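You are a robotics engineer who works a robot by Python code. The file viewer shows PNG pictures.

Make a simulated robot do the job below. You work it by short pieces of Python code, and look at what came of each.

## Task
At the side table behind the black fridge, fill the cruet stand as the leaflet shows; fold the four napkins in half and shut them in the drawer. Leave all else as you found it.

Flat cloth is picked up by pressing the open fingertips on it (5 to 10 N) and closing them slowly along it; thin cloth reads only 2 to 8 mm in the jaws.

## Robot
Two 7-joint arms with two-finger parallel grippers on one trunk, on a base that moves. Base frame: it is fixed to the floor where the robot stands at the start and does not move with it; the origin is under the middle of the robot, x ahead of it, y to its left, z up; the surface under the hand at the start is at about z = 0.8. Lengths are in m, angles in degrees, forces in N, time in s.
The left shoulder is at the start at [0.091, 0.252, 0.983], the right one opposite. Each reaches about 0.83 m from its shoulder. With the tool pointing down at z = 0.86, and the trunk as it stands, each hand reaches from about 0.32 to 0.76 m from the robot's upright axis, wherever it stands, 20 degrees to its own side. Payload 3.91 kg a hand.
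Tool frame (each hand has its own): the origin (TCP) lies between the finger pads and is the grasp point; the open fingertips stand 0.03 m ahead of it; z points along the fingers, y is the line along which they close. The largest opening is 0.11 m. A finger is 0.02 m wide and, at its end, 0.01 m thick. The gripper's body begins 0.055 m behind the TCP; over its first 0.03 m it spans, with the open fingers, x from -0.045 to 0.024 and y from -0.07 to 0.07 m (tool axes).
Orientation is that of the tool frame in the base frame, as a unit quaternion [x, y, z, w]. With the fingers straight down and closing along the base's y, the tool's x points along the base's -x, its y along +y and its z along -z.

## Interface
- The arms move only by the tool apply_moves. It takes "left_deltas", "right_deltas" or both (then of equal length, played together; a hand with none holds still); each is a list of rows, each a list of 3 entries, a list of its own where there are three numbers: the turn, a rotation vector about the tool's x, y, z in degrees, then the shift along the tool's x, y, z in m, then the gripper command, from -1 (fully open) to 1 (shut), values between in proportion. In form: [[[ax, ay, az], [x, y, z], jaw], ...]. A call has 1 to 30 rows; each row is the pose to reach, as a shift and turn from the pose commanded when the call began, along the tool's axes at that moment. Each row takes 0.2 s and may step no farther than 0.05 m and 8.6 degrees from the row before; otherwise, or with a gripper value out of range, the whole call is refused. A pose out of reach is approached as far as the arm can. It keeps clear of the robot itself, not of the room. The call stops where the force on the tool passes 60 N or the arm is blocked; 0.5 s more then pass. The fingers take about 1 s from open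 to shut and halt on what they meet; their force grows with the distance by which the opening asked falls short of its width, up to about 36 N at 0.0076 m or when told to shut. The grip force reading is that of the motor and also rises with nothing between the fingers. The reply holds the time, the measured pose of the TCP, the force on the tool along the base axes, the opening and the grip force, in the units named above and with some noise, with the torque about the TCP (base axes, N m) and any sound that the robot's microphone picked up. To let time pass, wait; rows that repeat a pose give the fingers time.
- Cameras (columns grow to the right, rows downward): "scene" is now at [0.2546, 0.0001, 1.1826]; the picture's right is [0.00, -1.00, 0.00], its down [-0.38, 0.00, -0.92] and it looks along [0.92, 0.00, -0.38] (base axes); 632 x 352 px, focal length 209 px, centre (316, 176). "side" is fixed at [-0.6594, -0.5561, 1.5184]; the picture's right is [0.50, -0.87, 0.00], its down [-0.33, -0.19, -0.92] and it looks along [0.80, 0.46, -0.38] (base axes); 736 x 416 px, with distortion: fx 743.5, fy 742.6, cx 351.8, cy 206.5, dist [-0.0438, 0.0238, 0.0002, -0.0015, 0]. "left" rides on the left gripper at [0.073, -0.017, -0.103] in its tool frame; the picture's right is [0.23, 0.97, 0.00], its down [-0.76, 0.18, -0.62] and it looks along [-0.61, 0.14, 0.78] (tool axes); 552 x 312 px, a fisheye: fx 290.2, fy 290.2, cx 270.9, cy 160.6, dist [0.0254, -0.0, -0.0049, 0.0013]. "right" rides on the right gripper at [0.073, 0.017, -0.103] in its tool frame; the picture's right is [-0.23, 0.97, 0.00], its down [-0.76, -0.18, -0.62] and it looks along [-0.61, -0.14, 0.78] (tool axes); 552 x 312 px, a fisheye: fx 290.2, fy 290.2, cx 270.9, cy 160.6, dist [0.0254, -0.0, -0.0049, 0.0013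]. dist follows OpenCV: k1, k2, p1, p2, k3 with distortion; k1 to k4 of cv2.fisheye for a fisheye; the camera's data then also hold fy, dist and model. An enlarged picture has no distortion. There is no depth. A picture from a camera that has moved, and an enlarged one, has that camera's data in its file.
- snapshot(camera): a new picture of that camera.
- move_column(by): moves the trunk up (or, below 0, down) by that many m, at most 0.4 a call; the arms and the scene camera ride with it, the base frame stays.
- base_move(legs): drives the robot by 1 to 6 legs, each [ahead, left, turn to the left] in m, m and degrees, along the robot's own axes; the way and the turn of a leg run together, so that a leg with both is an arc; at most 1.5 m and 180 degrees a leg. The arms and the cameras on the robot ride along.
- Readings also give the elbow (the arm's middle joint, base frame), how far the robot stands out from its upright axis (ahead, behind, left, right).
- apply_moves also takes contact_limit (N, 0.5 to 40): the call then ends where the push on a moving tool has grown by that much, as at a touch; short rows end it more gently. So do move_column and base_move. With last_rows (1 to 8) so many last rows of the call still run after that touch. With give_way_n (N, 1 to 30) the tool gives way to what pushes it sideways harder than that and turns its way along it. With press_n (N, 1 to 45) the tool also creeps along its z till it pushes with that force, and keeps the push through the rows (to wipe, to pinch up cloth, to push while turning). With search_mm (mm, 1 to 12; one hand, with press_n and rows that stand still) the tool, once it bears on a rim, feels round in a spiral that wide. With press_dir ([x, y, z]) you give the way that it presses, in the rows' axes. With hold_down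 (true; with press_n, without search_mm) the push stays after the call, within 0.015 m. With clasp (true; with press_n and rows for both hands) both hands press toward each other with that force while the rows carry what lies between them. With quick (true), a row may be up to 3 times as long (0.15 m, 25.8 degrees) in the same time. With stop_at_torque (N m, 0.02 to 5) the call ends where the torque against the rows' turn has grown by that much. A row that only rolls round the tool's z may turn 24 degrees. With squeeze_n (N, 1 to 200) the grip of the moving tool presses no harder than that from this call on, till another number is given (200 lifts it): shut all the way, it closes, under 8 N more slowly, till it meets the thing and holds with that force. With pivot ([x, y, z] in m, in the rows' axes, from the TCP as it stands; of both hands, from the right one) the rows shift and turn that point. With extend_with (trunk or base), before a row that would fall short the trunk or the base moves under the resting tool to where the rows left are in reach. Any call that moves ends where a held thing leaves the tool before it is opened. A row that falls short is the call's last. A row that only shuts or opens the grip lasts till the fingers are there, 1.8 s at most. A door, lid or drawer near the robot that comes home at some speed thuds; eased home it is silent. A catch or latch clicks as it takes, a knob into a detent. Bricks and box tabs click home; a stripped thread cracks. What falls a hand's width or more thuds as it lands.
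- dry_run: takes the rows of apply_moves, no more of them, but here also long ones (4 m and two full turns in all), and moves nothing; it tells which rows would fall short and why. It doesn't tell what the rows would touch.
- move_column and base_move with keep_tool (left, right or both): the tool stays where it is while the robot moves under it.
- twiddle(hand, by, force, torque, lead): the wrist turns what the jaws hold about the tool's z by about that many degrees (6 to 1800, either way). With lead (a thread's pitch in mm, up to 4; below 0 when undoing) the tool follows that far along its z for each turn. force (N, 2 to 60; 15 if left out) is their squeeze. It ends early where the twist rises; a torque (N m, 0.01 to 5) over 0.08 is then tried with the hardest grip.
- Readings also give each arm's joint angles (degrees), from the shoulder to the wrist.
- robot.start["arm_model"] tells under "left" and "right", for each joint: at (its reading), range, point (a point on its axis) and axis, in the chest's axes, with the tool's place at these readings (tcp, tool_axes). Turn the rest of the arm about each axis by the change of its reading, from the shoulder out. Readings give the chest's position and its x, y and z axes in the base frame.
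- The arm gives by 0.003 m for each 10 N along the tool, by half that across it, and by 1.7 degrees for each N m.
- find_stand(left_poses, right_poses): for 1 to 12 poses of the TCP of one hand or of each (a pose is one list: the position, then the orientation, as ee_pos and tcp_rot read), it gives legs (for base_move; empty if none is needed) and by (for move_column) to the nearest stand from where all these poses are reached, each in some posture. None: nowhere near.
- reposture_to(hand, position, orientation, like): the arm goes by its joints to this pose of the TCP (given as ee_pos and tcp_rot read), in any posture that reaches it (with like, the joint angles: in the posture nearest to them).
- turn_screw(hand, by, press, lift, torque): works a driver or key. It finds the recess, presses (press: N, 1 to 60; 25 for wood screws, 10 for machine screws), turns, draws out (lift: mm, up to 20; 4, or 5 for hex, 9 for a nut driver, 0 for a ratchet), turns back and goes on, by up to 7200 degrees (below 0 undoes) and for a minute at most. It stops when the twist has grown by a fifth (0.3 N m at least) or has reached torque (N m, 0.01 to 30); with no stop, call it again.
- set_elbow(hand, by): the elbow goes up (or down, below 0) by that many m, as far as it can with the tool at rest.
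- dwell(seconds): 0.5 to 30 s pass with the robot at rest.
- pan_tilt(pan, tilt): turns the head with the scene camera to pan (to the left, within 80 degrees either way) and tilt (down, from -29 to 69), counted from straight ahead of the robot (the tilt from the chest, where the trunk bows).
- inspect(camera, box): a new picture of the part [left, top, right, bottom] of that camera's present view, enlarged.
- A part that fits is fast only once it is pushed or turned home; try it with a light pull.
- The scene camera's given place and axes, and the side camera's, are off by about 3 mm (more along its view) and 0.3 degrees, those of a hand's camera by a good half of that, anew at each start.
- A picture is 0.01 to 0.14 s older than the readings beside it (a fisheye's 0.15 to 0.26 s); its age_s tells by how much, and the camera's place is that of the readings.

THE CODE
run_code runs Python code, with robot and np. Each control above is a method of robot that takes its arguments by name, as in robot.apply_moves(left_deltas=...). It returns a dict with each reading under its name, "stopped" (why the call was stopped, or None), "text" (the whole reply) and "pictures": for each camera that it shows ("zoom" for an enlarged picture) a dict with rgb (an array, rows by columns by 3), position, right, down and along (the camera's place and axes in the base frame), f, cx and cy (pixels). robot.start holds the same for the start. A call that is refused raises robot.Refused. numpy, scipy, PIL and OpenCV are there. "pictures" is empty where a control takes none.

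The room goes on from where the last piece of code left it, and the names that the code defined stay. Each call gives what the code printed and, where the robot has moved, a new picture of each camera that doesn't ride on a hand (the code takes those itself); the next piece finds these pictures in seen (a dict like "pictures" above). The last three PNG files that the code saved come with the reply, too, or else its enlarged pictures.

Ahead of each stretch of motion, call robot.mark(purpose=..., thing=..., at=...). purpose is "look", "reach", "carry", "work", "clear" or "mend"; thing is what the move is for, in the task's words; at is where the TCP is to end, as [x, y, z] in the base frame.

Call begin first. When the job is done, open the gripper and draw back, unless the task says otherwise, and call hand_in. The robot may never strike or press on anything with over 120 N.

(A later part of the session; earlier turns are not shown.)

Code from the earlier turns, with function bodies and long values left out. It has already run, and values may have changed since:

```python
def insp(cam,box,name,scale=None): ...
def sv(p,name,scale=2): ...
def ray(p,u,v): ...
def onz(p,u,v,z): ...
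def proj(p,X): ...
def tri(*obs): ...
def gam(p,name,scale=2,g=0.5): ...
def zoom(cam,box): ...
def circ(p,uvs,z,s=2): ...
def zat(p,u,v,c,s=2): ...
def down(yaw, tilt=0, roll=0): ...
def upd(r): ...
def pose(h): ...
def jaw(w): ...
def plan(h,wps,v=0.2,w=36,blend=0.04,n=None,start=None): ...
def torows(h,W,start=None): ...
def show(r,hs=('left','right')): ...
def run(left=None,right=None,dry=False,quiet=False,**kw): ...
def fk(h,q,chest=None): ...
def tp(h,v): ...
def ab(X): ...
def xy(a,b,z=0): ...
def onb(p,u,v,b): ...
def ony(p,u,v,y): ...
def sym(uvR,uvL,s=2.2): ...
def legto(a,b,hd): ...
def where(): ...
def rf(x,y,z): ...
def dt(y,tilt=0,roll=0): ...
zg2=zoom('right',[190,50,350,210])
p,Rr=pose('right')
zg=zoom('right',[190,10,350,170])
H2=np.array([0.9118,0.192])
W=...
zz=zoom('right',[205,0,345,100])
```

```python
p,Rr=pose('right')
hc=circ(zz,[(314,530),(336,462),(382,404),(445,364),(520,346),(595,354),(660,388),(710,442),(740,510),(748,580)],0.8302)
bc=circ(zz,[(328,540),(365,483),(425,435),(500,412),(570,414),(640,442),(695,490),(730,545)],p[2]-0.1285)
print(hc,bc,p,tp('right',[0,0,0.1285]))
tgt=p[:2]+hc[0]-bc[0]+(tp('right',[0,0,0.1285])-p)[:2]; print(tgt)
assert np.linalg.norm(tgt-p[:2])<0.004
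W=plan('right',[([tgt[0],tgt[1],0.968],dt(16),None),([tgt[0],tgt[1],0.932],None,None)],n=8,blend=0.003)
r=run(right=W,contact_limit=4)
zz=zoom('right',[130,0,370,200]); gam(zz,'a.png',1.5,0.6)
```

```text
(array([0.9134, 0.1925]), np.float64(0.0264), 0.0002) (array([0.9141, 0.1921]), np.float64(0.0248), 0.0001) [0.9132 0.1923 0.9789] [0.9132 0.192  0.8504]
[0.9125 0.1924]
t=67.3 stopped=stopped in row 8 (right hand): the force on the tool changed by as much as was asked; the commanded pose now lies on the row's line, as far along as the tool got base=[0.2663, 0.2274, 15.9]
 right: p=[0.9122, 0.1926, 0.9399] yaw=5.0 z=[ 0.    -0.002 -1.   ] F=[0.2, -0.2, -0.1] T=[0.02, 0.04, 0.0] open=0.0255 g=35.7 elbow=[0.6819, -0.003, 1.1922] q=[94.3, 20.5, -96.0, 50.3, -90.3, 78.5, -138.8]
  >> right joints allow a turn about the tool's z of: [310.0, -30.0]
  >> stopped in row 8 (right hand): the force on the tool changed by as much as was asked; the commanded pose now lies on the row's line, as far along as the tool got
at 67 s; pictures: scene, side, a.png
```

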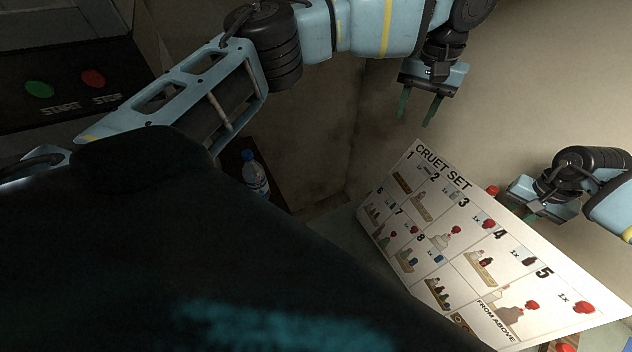

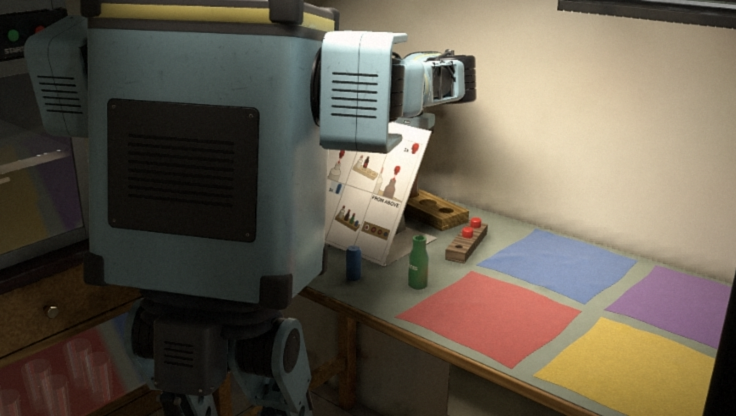

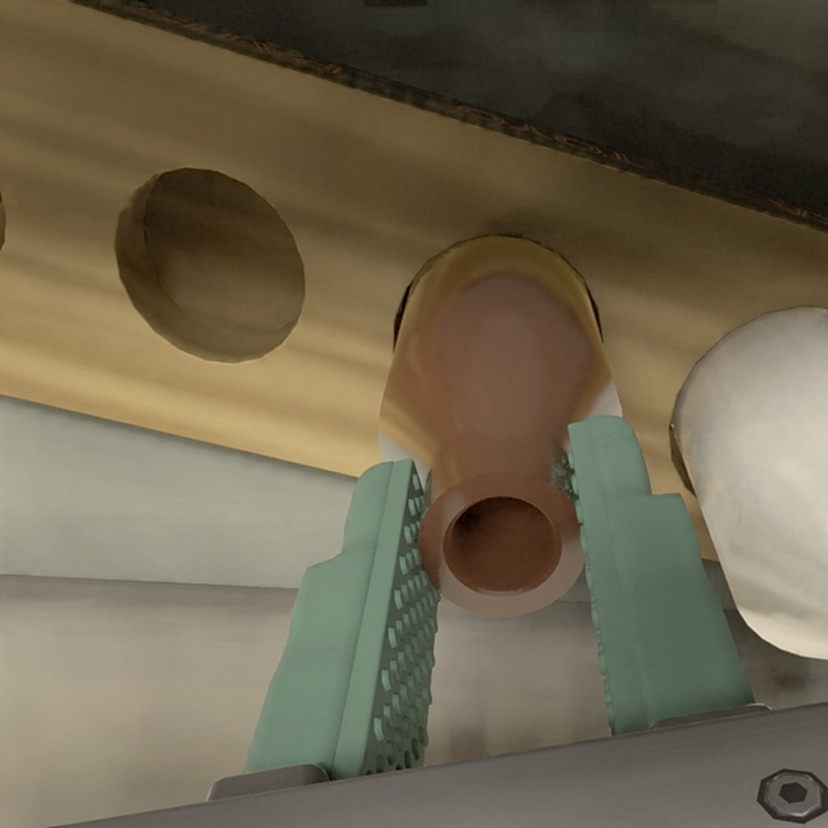

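```python
p,Rr=pose('right'); PB=p.copy()
print('hole3',circ(zz,[(115,235),(190,167),(305,280),(230,362)],0.8302,1.5))
robot.mark(purpose="clear",thing="brown bottle",at=list(p+[0,0,0.045]))
r=run(right=[(p,Rr,jaw(0.042))],quiet=True)
s2=np.array([0.7688,-0.0273])
robot.mark(purpose="reach",thing="second stopper",at=[s2[0],s2[1],0.858])
W=plan('right',[(p+[0,0,0.055],None,None),(xy(0.80,0.15,0.975),dt(12),jaw(0.05)),([s2[0],s2[1],0.895],dt(12),None)],v=0.18,blend=0.025)
r=run(right=W); where()
zr=zoom('right',[190,20,350,180]); gam(zr,'a.png',2,0.7)
```

```text
hole3 (array([0.8855, 0.1262]), np.float64(0.0224), 0.0001)
t=70.8 stopped=None base=[0.2663, 0.2274, 15.9]
 right: p=[0.768, -0.0267, 0.8938] yaw=1.1 z=[ 0.006  0.004 -1.   ] F=[-0.1, 0.2, -0.3] T=[-0.02, -0.01, 0.0] open=0.0504 g=0.0 elbow=[0.5819, -0.245, 1.2] q=[90.4, 66.5, -102.0, 103.6, -100.8, 68.5, -125.6]
  >> right joints allow a turn about the tool's z of: [300.0, -40.0]
axis [0.218 0.274] hd 26.9 chest [0.2151 0.2773 1.2439] out [0.63, 0.28, 0.37, 0.62]
  left tcp [0.6793 0.6251 1.1499] sh [0.1182 0.5108 1.2396] el [0.3853 0.7037 1.2948] wr [0.6801 0.6244 1.3398]
  right tcp [0.759  0.1203 0.8938] sh [0.3469 0.0616 1.2396] el [ 0.618  -0.1297  1.1999] wr [0.7579 0.1198 1.0838]
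at 71 s; pictures: scene, side, a.png
```

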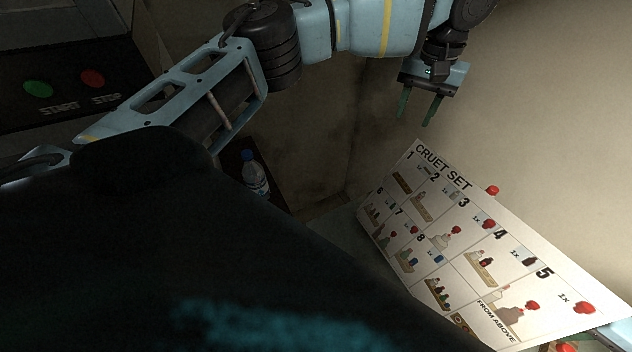

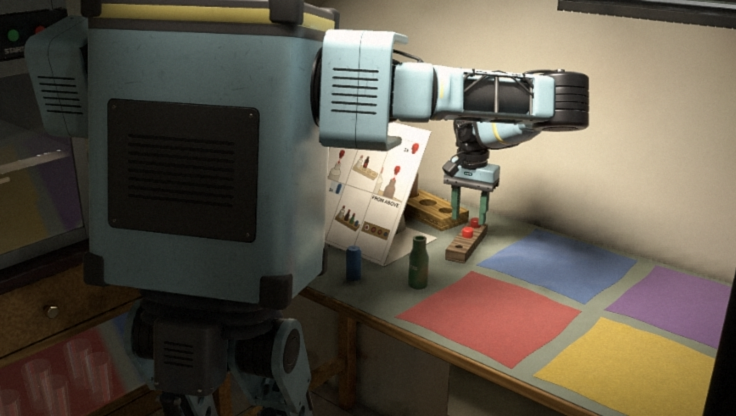

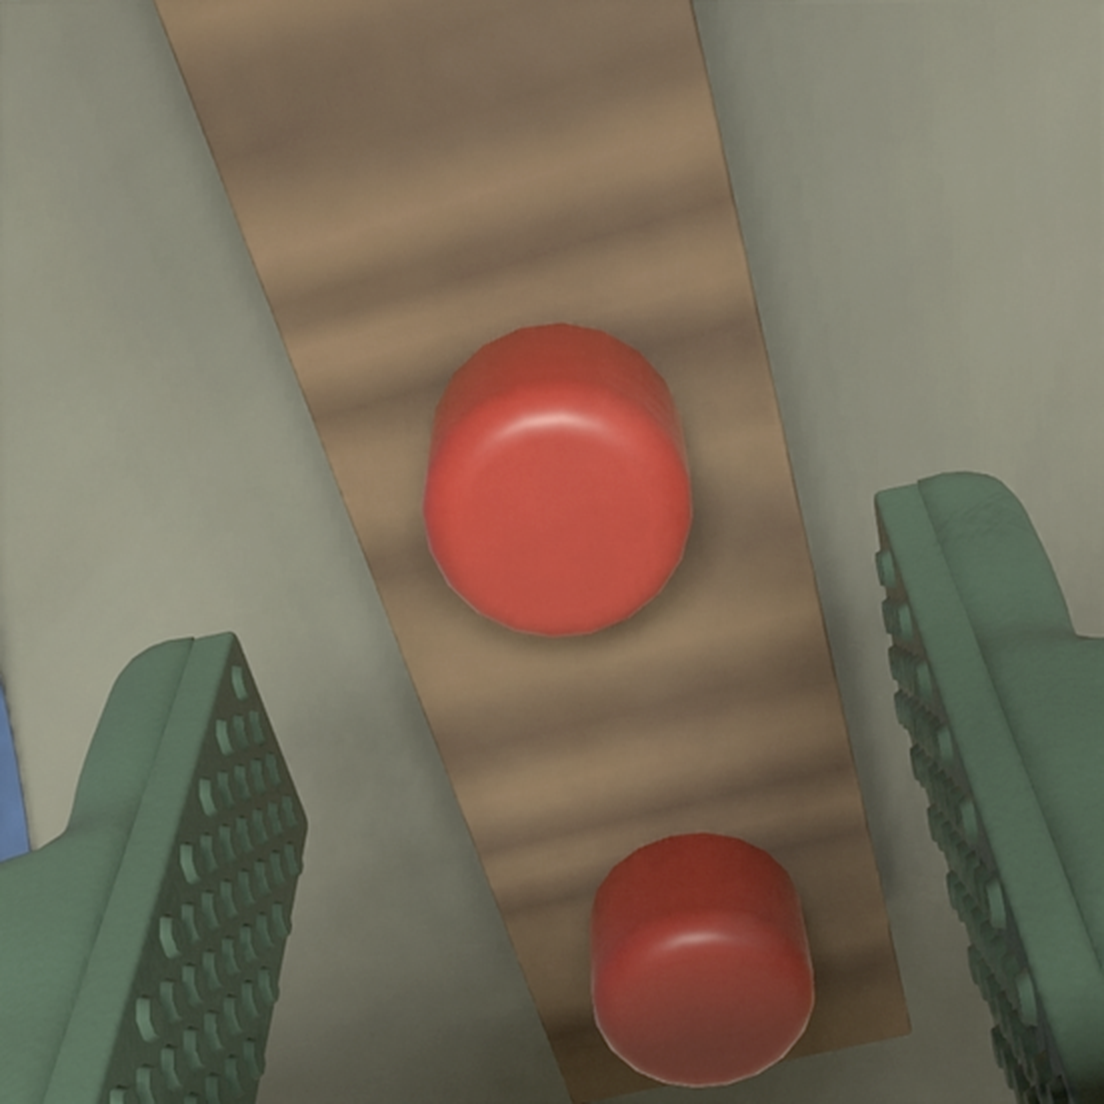

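```python
c1=circ(zr,[(437,405),(468,360),(510,333),(560,323),(610,337),(655,368),(676,408)],0.8245)
c2=circ(zr,[(424,510),(445,580),(495,622),(555,636),(620,621),(670,575),(692,505)],0.84)
c3=circ(zr,[(591,985),(625,1055),(700,1087),(780,1057),(814,985)],0.84),circ(zr,[(600,895),(640,850),(700,833),(760,850),(797,890)],0.8245)
print(c1,c2,c3)
t=(c1[0]+c2[0])/2+[0.0004,-0.0002]
W=plan('right',[([t[0],t[1],0.875],dt(12),jaw(0.044)),([t[0],t[1],0.8585],dt(12),jaw(0.038))],v=0.09,blend=0.01)
W+=[(W[-1][0],W[-1][1],1.0)]
r=run(right=W)
robot.mark(purpose="carry",thing="second stopper",at=[PB[0],PB[1],0.96])
p,Rr=pose('right')
W=plan('right',[(p+[0,0,0.075],None,None),(xy(0.81,0.19,1.0),dt(16),None),([PB[0],PB[1],0.998],dt(16),None)],v=0.17,blend=0.03)
r=run(right=W); where()
zB=zoom('right',[215,35,335,155]); gam(zB,'b.png',2,0.8)
```

```text
(array([ 0.7642, -0.027 ]), np.float64(0.0126), 0.0001) (array([ 0.7641, -0.0269]), np.float64(0.0124), 0.0001) ((array([ 0.8247, -0.0229]), np.float64(0.0126), 0.0007), (array([ 0.8248, -0.0227]), np.float64(0.0123), 0.0002))
t=72.5 stopped=None base=[0.2663, 0.2274, 15.9]
 right: p=[0.765, -0.028, 0.8591] yaw=0.7 z=[-0.008  0.002 -1.   ] F=[-0.1, -0.1, -0.2] T=[0.01, -0.02, -0.01] open=0.023 g=36.0 elbow=[0.587, -0.2381, 1.186] q=[86.5, 64.5, -102.9, 100.3, -102.1, 64.8, -125.6]
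  >> right joints allow a turn about the tool's z of: [300.0, -40.0]
t=75.5 stopped=None base=[0.2663, 0.2274, 15.9]
 right: p=[0.9113, 0.1937, 0.9969] yaw=5.2 z=[-0.002 -0.002 -1.   ] F=[-0.1, -0.3, -0.2] T=[0.03, -0.02, 0.0] open=0.023 g=35.6 elbow=[0.684, -0.013, 1.2181] q=[98.2, 22.3, -92.9, 54.0, -90.4, 84.5, -137.3]
  >> right joints allow a turn about the tool's z of: [310.0, -30.0]
axis [0.218 0.274] hd 26.9 chest [0.2142 0.277  1.2454] out [0.66, 0.28, 0.37, 0.42]
  left tcp [0.6793 0.625  1.1498] sh [0.1173 0.5104 1.2412] el [0.3848 0.7029 1.2959] wr [0.6802 0.6252 1.3399]
  right tcp [0.8576 0.364  0.9969] sh [0.3459 0.0612 1.2412] el [0.6745 0.1179 1.2175] wr [0.8584 0.3639 1.1866]
at 76 s; pictures: scene, side, b.png
```

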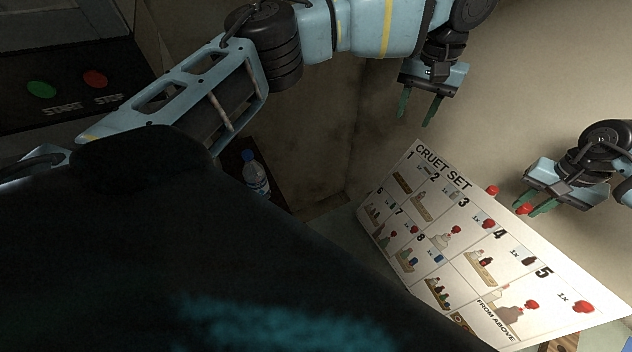

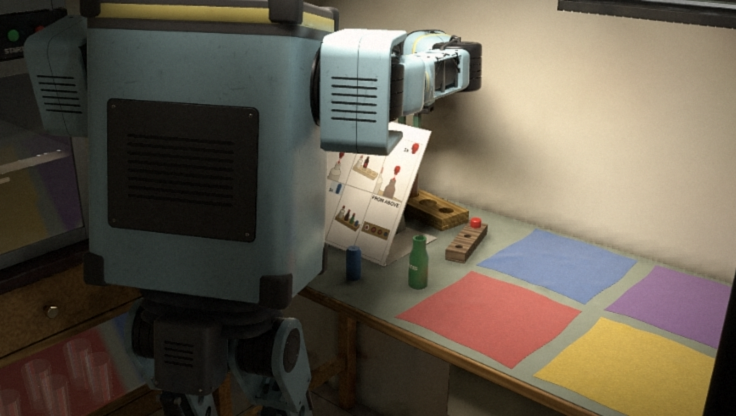

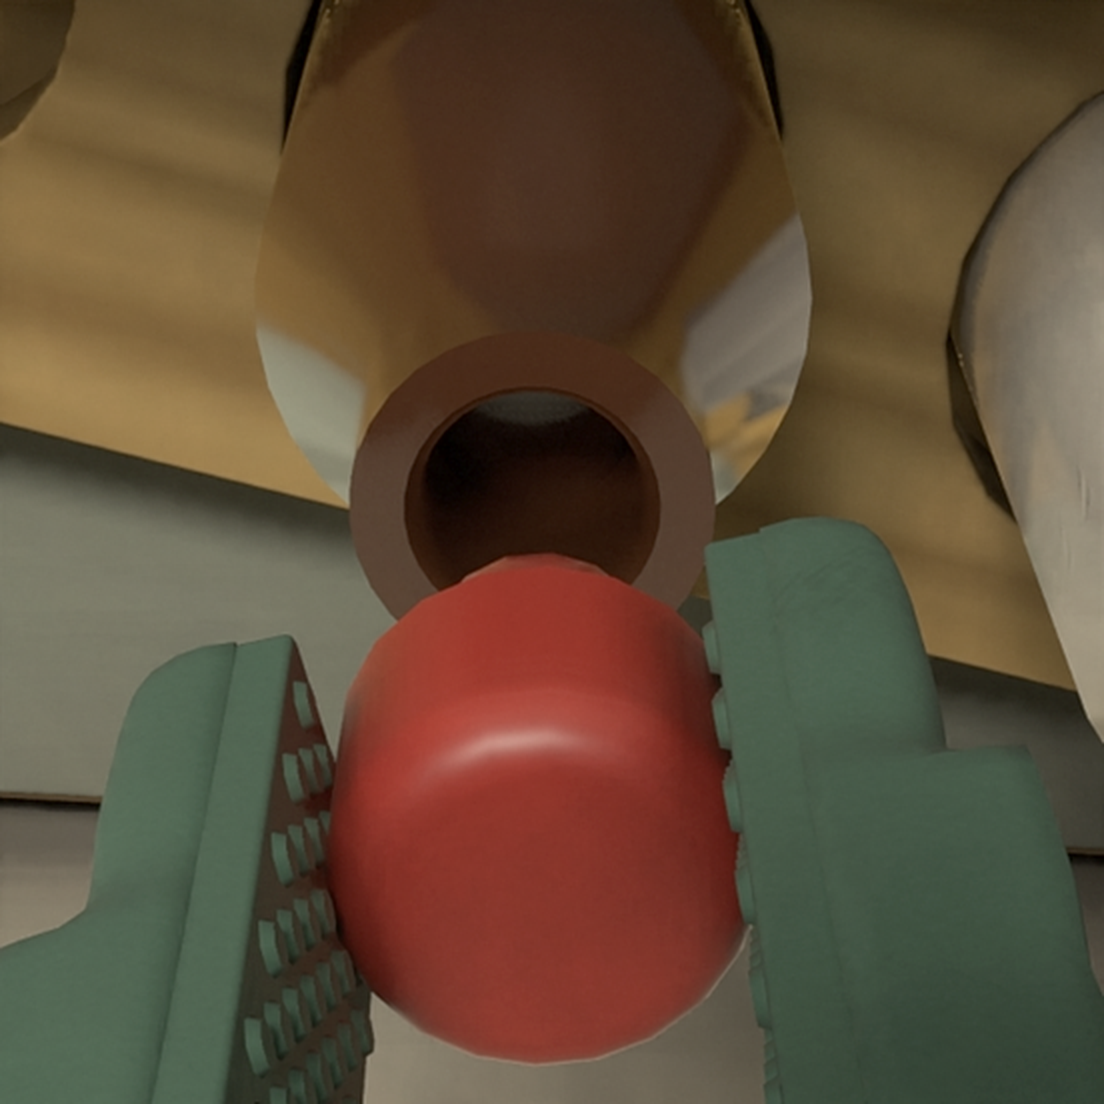

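```python
p,Rr=pose('right')
for z in (0.9235,0.9265,0.9295): print(z,circ(zB,[(349,505),(385,400),(450,350),(535,331),(620,351),(685,408),(715,505),(697,580),(375,590)],z),circ(zB,[(404,505),(440,425),(530,387),(622,420),(661,510),(645,568)],z))
print(p,tp('right',[0,0,0.034]))
for dz in (0.032,0.034,0.036): print('held',dz,circ(zB,[(350,685),(385,633),(440,592),(635,587),(690,625)],p[2]-dz),circ(zB,[(329,850),(350,965),(440,1043),(540,1064),(650,1035),(745,935)],p[2]-dz+0.0155))
```

```text
0.9235 (array([0.9147, 0.1934]), np.float64(0.0139), 0.0001) (array([0.9148, 0.1935]), np.float64(0.0098), 0.0)
0.9265 (array([0.9134, 0.1936]), np.float64(0.0137), 0.0001) (array([0.9135, 0.1936]), np.float64(0.0097), 0.0)
0.9295 (array([0.9121, 0.1938]), np.float64(0.0135), 0.0001) (array([0.9122, 0.1938]), np.float64(0.0095), 0.0)
[0.9113 0.1937 0.9969] [0.9112 0.1936 0.9629]
held 0.032 (array([0.9128, 0.194 ]), np.float64(0.0127), 0.0) (array([0.9128, 0.1939]), np.float64(0.0123), 0.0001)
held 0.034 (array([0.9139, 0.1939]), np.float64(0.0129), 0.0) (array([0.914 , 0.1937]), np.float64(0.0125), 0.0001)
held 0.036 (array([0.915 , 0.1938]), np.float64(0.0131), 0.0) (array([0.9153, 0.1936]), np.float64(0.0128), 0.0001)
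at 76 s; pictures: none, as the robot has not moved
```

```python
robot.mark(purpose="work",thing="second stopper into the brown bottle",at=[0.9108,0.1935,0.9605])
r=run(right=plan('right',[([0.9108,0.1935,0.988],dt(16),None),([0.9108,0.1935,0.9675],dt(16),None)],n=7,blend=0.002),contact_limit=5)
assert r['right_ee_pos'][2]<0.972
r=upd(robot.apply_moves(right_deltas=[[[0,0,0],[0,0,0],1]]*8,press_n=28)); show(r,['right'])
zD=zoom('right',[215,50,335,170]); gam(zD,'b.png',1.5,0.8)
zs2=zoom('scene',[480,180,560,235]); gam(zs2,'a.png',1.5,0.8)
```

```text
t=77.3 stopped=None base=[0.2663, 0.2274, 15.9]
 right: p=[0.9116, 0.1932, 0.9679] yaw=5.2 z=[-0.002 -0.002 -1.   ] F=[-0.3, -0.2, -0.4] T=[-0.01, -0.01, 0.0] open=0.023 g=36.2 elbow=[0.683, -0.0091, 1.2031] q=[95.7, 21.5, -93.4, 52.4, -91.3, 81.9, -137.9]
  >> right joints allow a turn about the tool's z of: [310.0, -30.0]
t=79.1 stopped=None base=[0.2663, 0.2274, 15.9]
 right: p=[0.9112, 0.1936, 0.9599] yaw=5.0 z=[ 0.008  0.    -1.   ] F=[-2.2, -4.0, 28.4] T=[-0.16, 0.03, -0.03] open=0.0227 g=35.8 elbow=[0.6819, -0.0061, 1.1979] q=[94.7, 21.1, -93.5, 51.5, -91.9, 80.6, -138.2]
  >> left_mean force: [-0.4, -0.09, -0.03]
  >> right_mean force: [-1.33, -2.85, 18.75]
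  >> right joints allow a turn about the tool's z of: [310.0, -30.0]
at 79 s; pictures: scene, side, b.png, a.png
```

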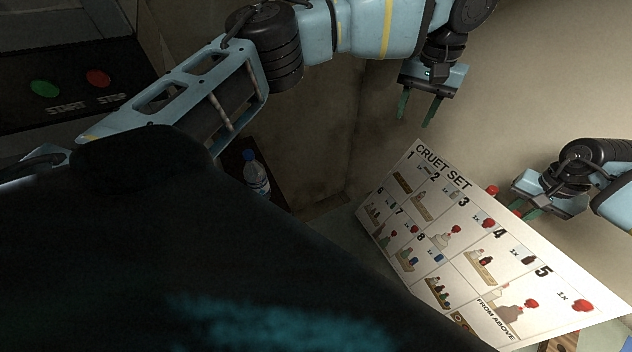

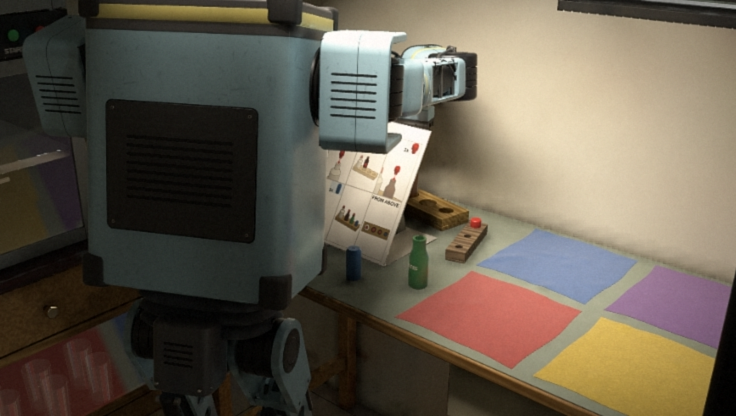

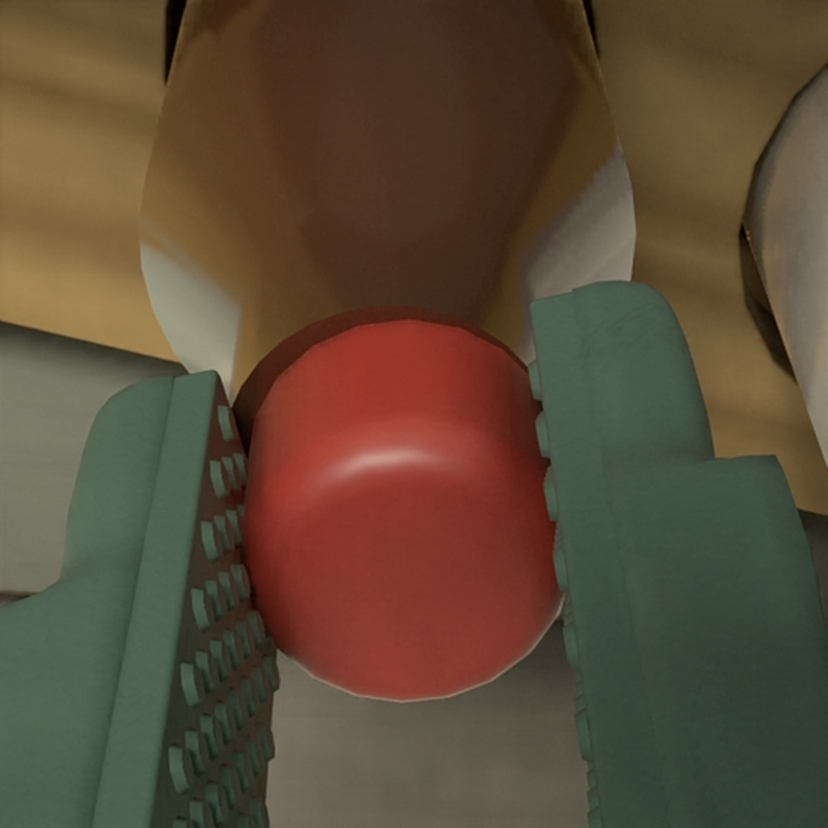

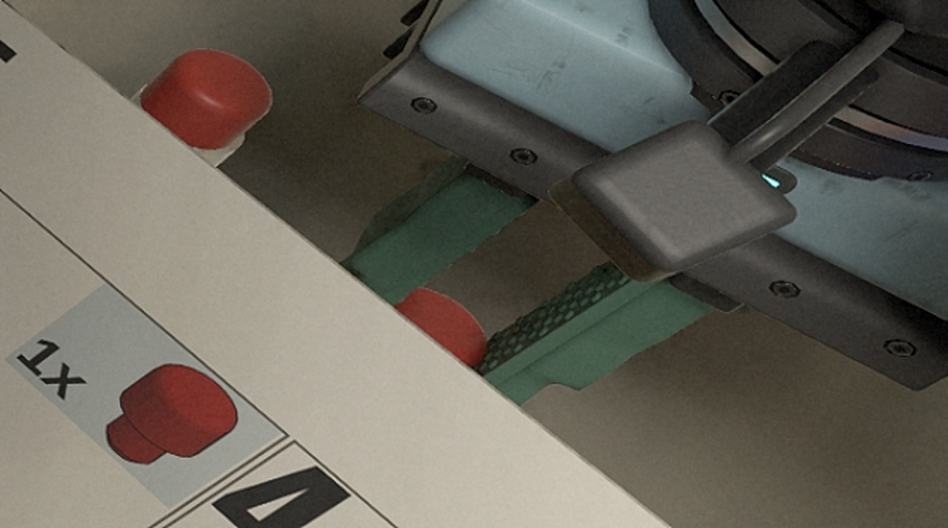

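```python
r=upd(robot.apply_moves(right_deltas=[[[0,0,0],[0,0,-d],1] for d in (0.007,0.013,0.0165,0.018)])); show(r,['right'])
zD=zoom('right',[215,50,335,170]); gam(zD,'b.png',1.5,0.8)
```

```text
t=81.1 stopped=None base=[0.2663, 0.2274, 15.9]
 right: p=[0.9112, 0.1936, 0.9635] yaw=5.0 z=[ 0.004  0.    -1.   ] F=[-0.1, -0.2, -0.1] T=[-0.03, -0.01, 0.0] open=0.023 g=36.1 elbow=[0.683, -0.009, 1.2011] q=[95.2, 21.6, -93.4, 52.7, -91.7, 81.2, -137.7]
  >> right joints allow a turn about the tool's z of: [310.0, -30.0]
at 81 s; pictures: scene, side, b.png
```

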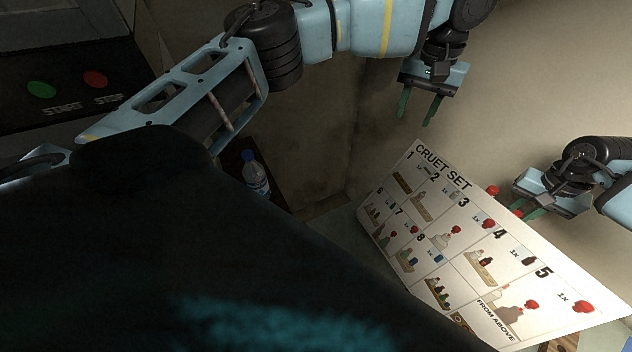

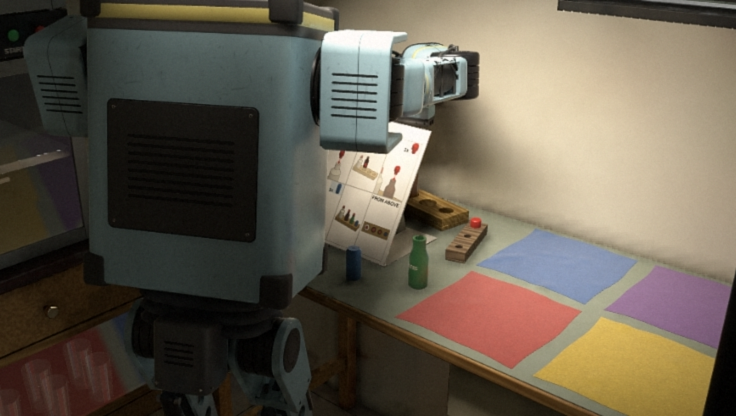

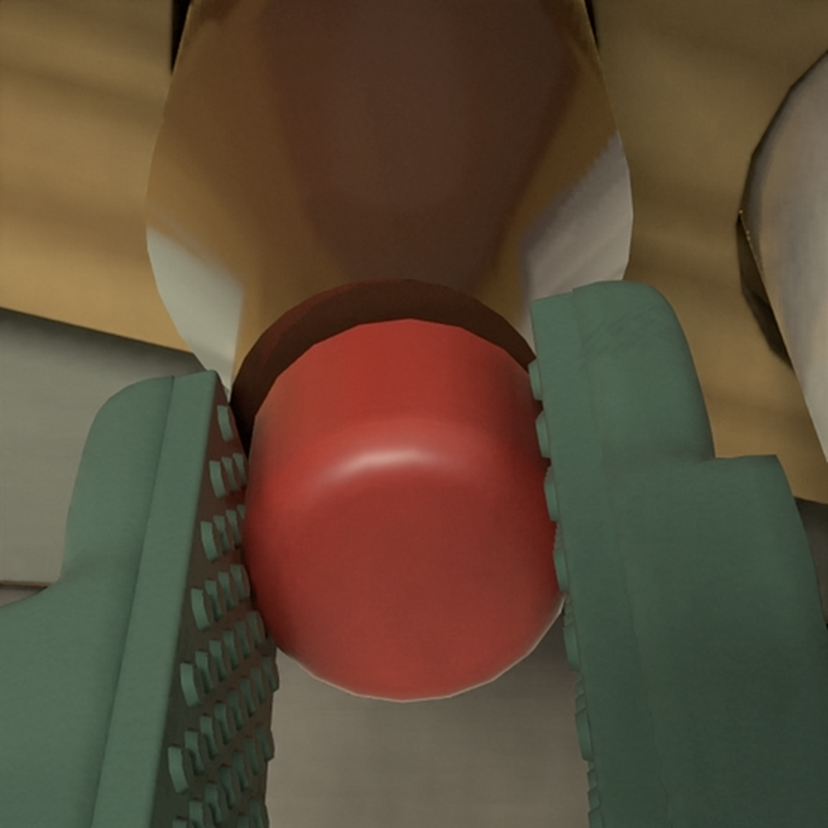

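```python
p,Rr=pose('right')
print('rim',circ(zD,[(232,395),(265,340),(320,297),(400,278),(470,295),(525,335)],0.926,1.5),'stopper',circ(zD,[(255,420),(280,375),(320,342),(365,324),(410,319),(455,326),(500,345),(528,368)],p[2]-0.034,1.5),p)
robot.mark(purpose="mend",thing="second stopper",at=[0.9108,0.1935,0.9605])
r=upd(robot.apply_moves(right_deltas=[[[0,0,0],[0,0,-d],1] for d in (0.01,0.021,0.026)])); show(r,['right'])
zB=zoom('right',[215,35,335,155]); gam(zB,'b.png',2,0.7)
zs2=zoom('scene',[495,190,555,230]); gam(zs2,'a.png',2,0.7)
```

```text
rim (array([0.9129, 0.1935]), np.float64(0.014), 0.0002) stopper (array([0.9139, 0.1943]), np.float64(0.0131), 0.0001) [0.9112 0.1936 0.9635]
t=81.9 stopped=None base=[0.2663, 0.2274, 15.9]
 right: p=[0.9108, 0.1933, 0.9896] yaw=5.0 z=[ 0.004  0.    -1.   ] F=[-0.1, -0.1, -0.2] T=[0.02, 0.0, -0.01] open=0.023 g=35.7 elbow=[0.6841, -0.014, 1.213] q=[97.5, 22.5, -92.8, 54.5, -91.0, 83.6, -136.9]
  >> right joints allow a turn about the tool's z of: [310.0, -30.0]
at 82 s; pictures: scene, side, b.png, a.png
```

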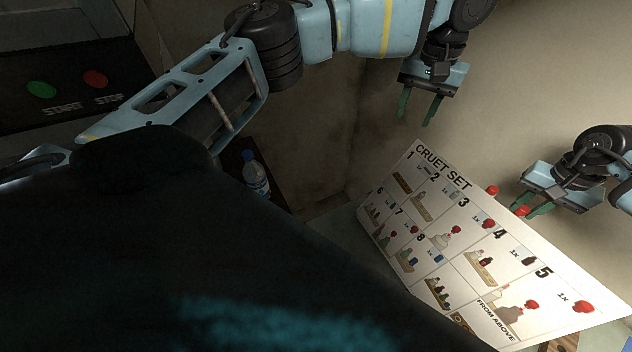

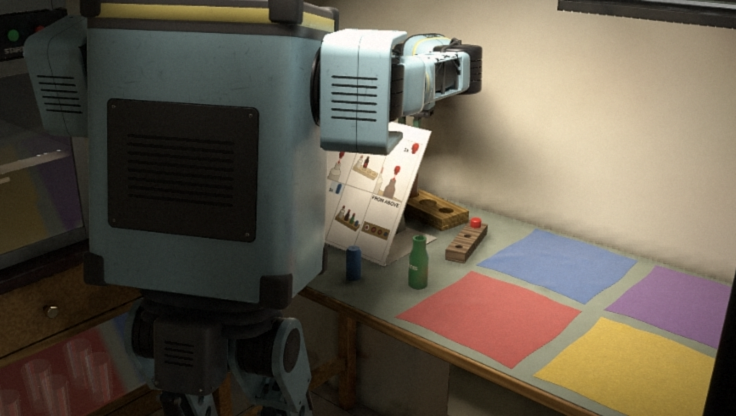

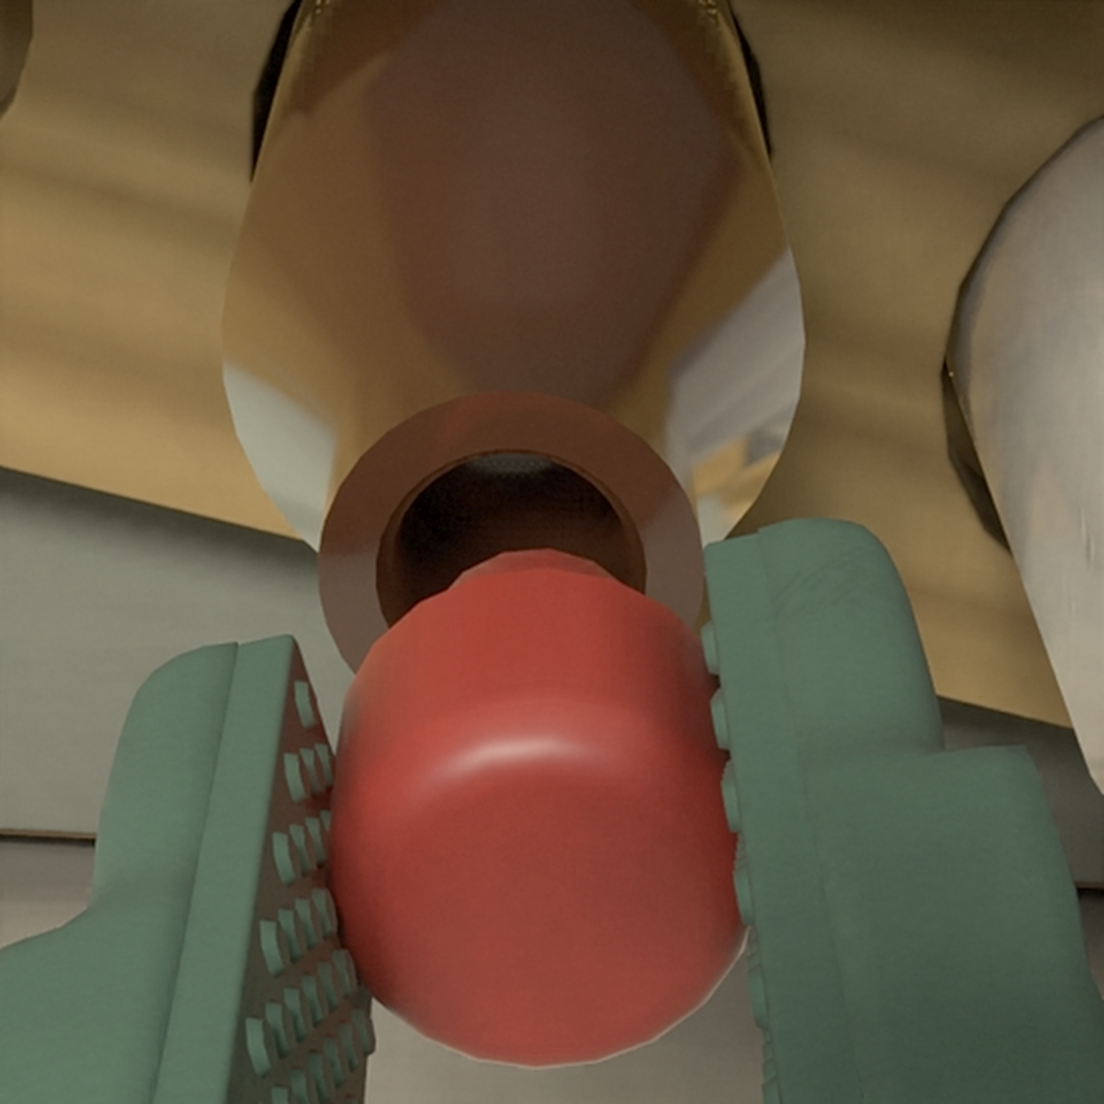

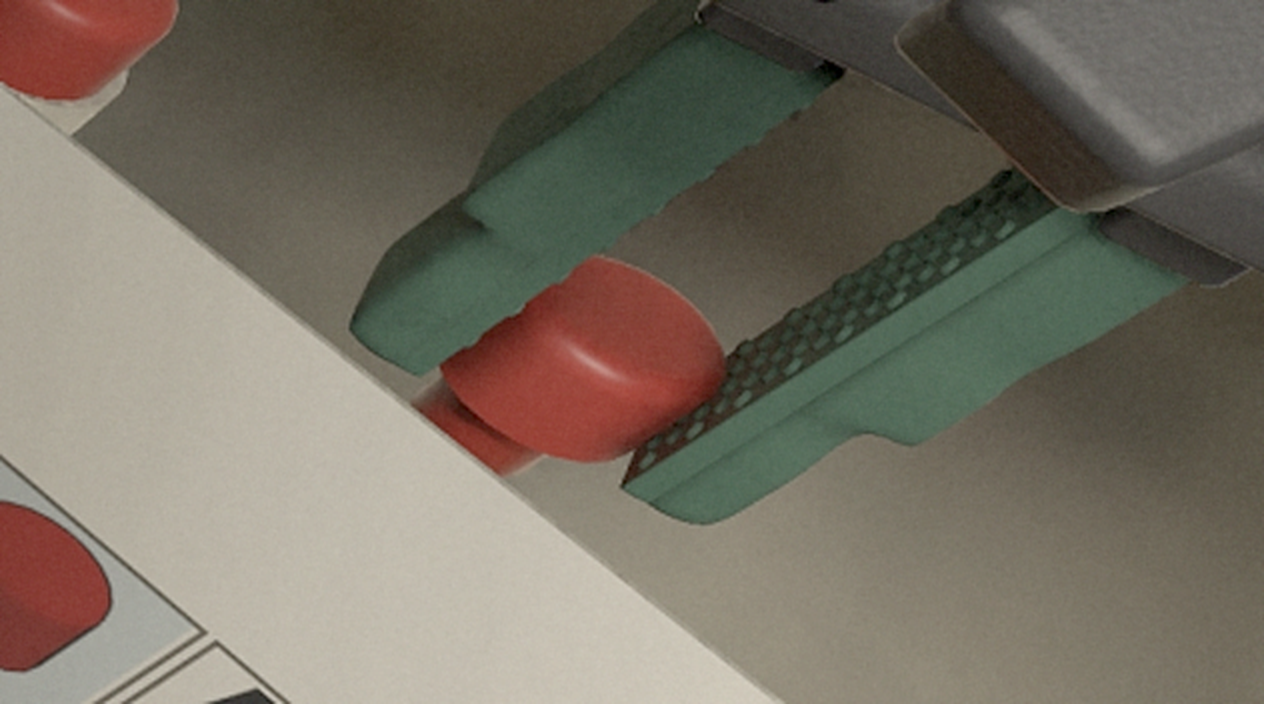

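```python
p,Rr=pose('right')
print(circ(zB,[(318,570),(340,490),(410,420),(510,391),(600,408),(670,465),(702,560),(345,660)],0.926),circ(zB,[(376,580),(400,503),(450,465),(515,449),(585,470),(630,515),(647,575)],0.926))
zE=zoom('right',[240,75,305,140]); gam(zE,'a.png',2,0.7)
print('held',circ(zB,[(350,690),(385,635),(440,597),(640,593),(690,630)],p[2]-0.034),circ(zB,[(329,855),(350,968),(440,1046),(540,1067),(650,1038),(745,935)],p[2]-0.0185))
print('stem now',circ(zB,[(449,590),(463,572),(503,552),(550,548),(594,561),(613,578)],p[2]-0.047),p)
p1=np.array([0.7071,-0.0308,0.8937])
print('stem 1',circ(zg2,[(513,304),(528,293),(560,288),(594,290),(612,301)],p1[2]-0.047),p1)
gam(zg2,'b.png',2,0.7)
```

```text
(array([0.9149, 0.1917]), np.float64(0.0141), 0.0002) (array([0.915 , 0.1917]), np.float64(0.0099), 0.0001)
held (array([0.9135, 0.1937]), np.float64(0.0129), 0.0001) (array([0.9137, 0.1935]), np.float64(0.0125), 0.0001)
stem now (array([0.912 , 0.1937]), np.float64(0.007), 0.0001) [0.9108 0.1933 0.9896]
stem 1 (array([ 0.706, -0.031]), np.float64(0.0069), 0.0002) [ 0.7071 -0.0308  0.8937]
at 82 s; pictures: a.png, b.png
```

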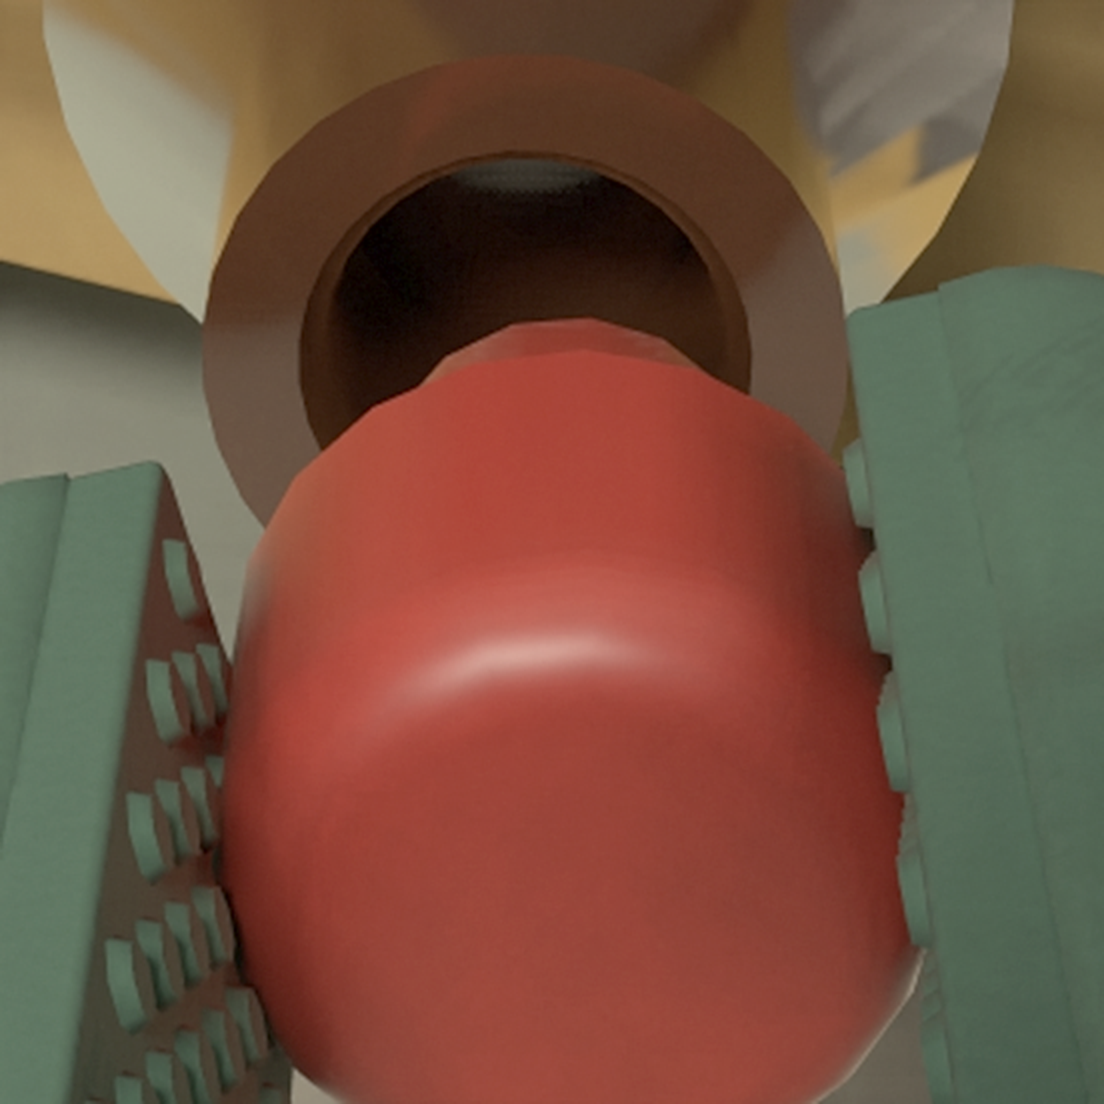

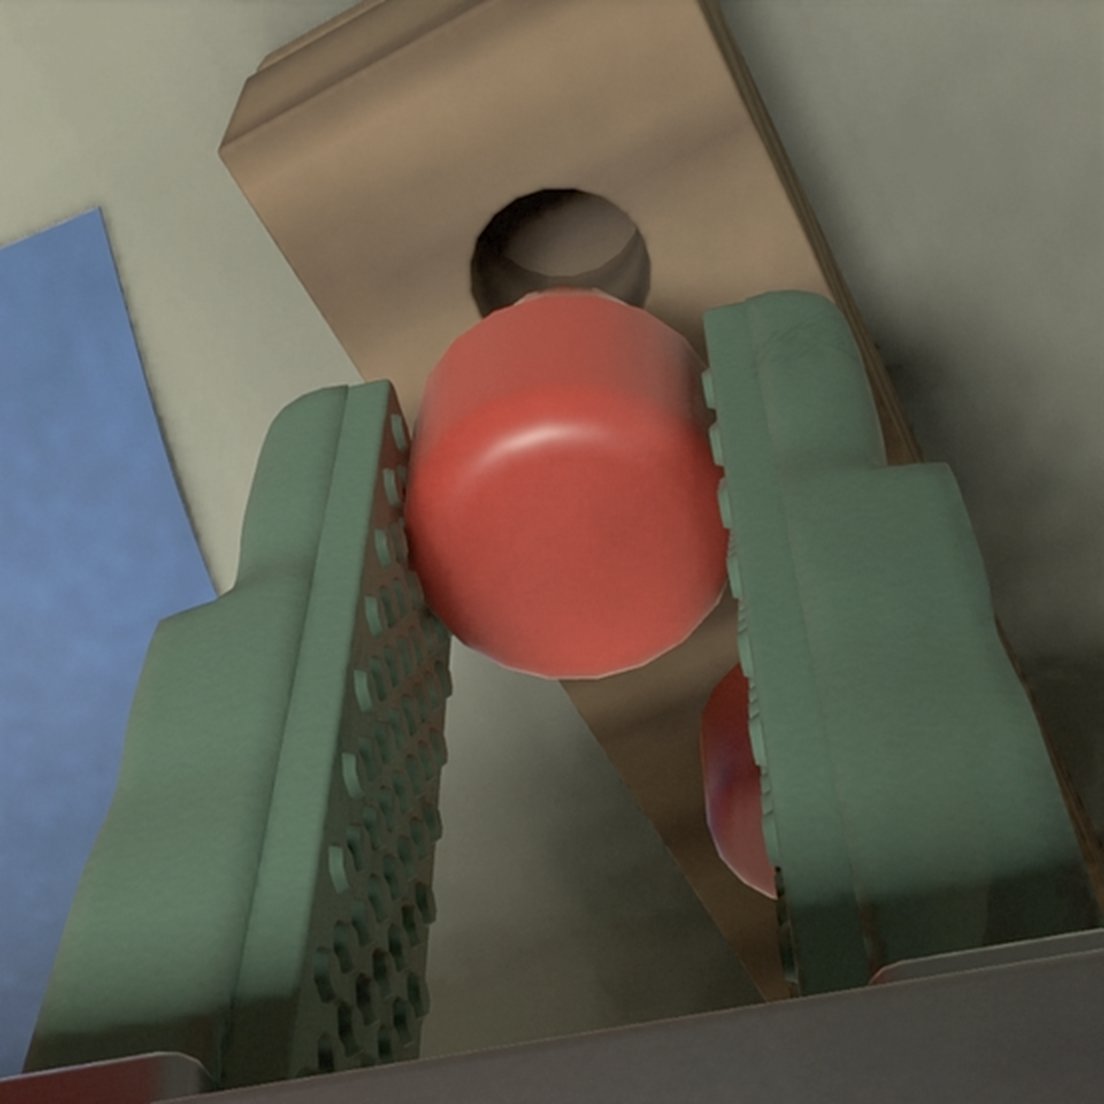

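```python
print(zE['position'],zB['position'],zE['age_s'],zB['age_s'])
for z in (0.926,0.929): print(circ(zE,[(203,360),(235,230),(330,120),(430,68),(530,54),(650,76),(760,150),(830,260),(847,370),(262,520)],z),circ(zE,[(300,365),(330,262),(410,184),(525,150),(630,176),(715,250),(751,355),(320,445)],z))
print('held',circ(zE,[(250,565),(295,482),(375,407),(585,350),(745,393),(810,438)],p[2]-0.034),'stem',circ(zE,[(421,383),(445,358),(512,325),(592,318),(665,341),(700,370)],p[2]-0.047))
zF=zoom('right',[180,0,380,150]); gam(zF,'a.png',2,0.6)
```

```text
[0.8356 0.2027 1.0934] [0.8356 0.2027 1.0934] 0.215 0.215
(array([0.9149, 0.1917]), np.float64(0.0141), 0.0001) (array([0.915 , 0.1917]), np.float64(0.0099), 0.0001)
(array([0.9135, 0.1919]), np.float64(0.0138), 0.0001) (array([0.9136, 0.1919]), np.float64(0.0097), 0.0001)
held (array([0.913 , 0.1936]), np.float64(0.0126), 0.0) stem (array([0.9124, 0.1936]), np.float64(0.0073), 0.0)
at 82 s; pictures: a.png
```

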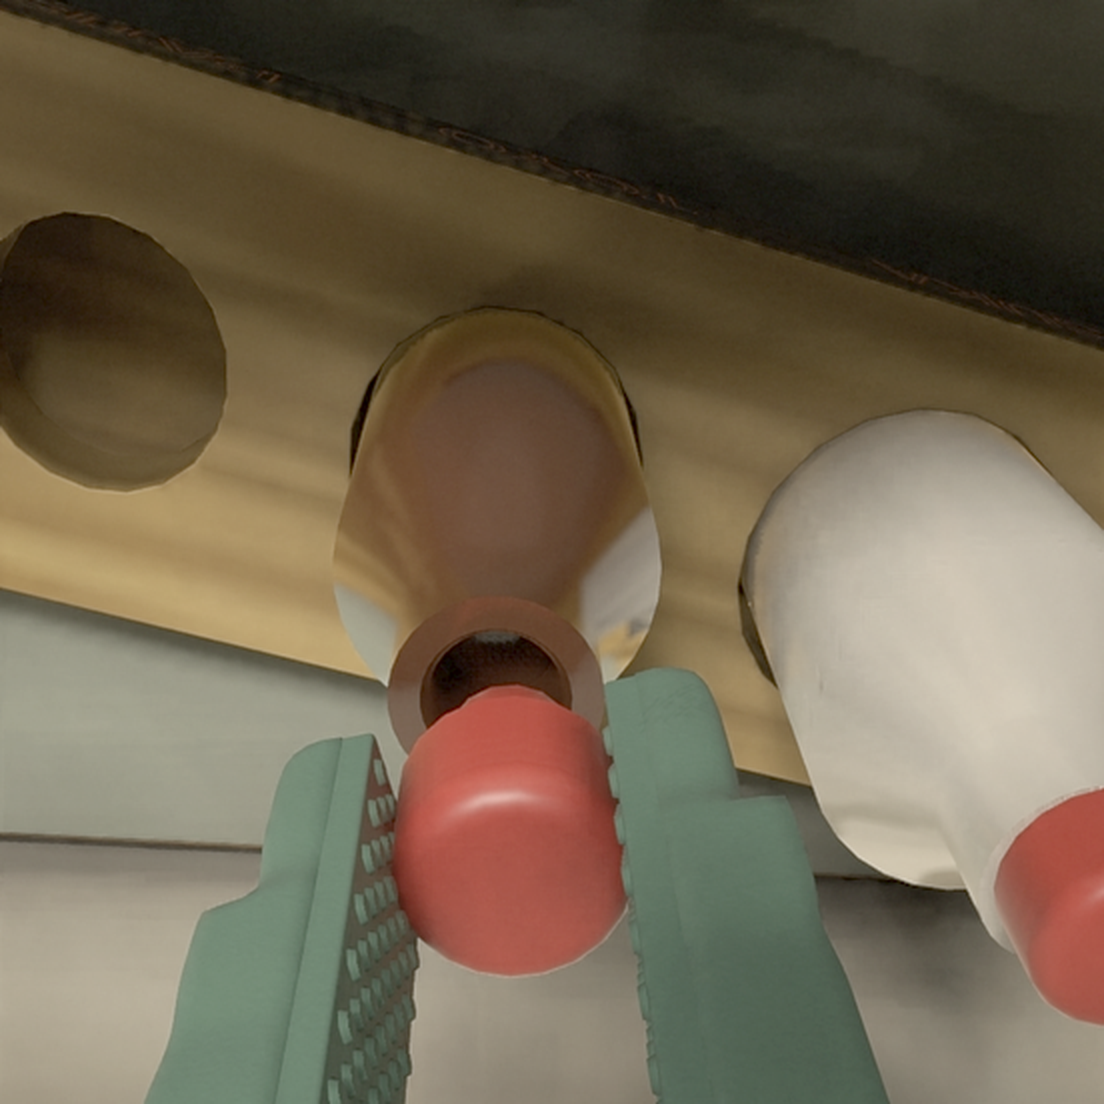

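```python
r=upd(robot.dwell(seconds=0.5)); show(r,['right'])
zE=zoom('right',[240,70,305,135]); gam(zE,'a.png',2,0.7)
```

```text
t=82.4 stopped=None base=[0.2663, 0.2274, 15.9]
 right: p=[0.9106, 0.1935, 0.989] yaw=5.0 z=[ 0.002  0.    -1.   ] F=[-0.1, 0.0, -0.3] T=[0.0, -0.01, 0.0] open=0.023 g=36.7 elbow=[0.6841, -0.014, 1.213] q=[97.4, 22.5, -92.8, 54.5, -91.0, 83.6, -137.0]
  >> left_mean force: [-0.41, -0.07, -0.1]
  >> right_mean force: [-0.1, -0.05, -0.34]
at 82 s; pictures: scene, side, a.png
```

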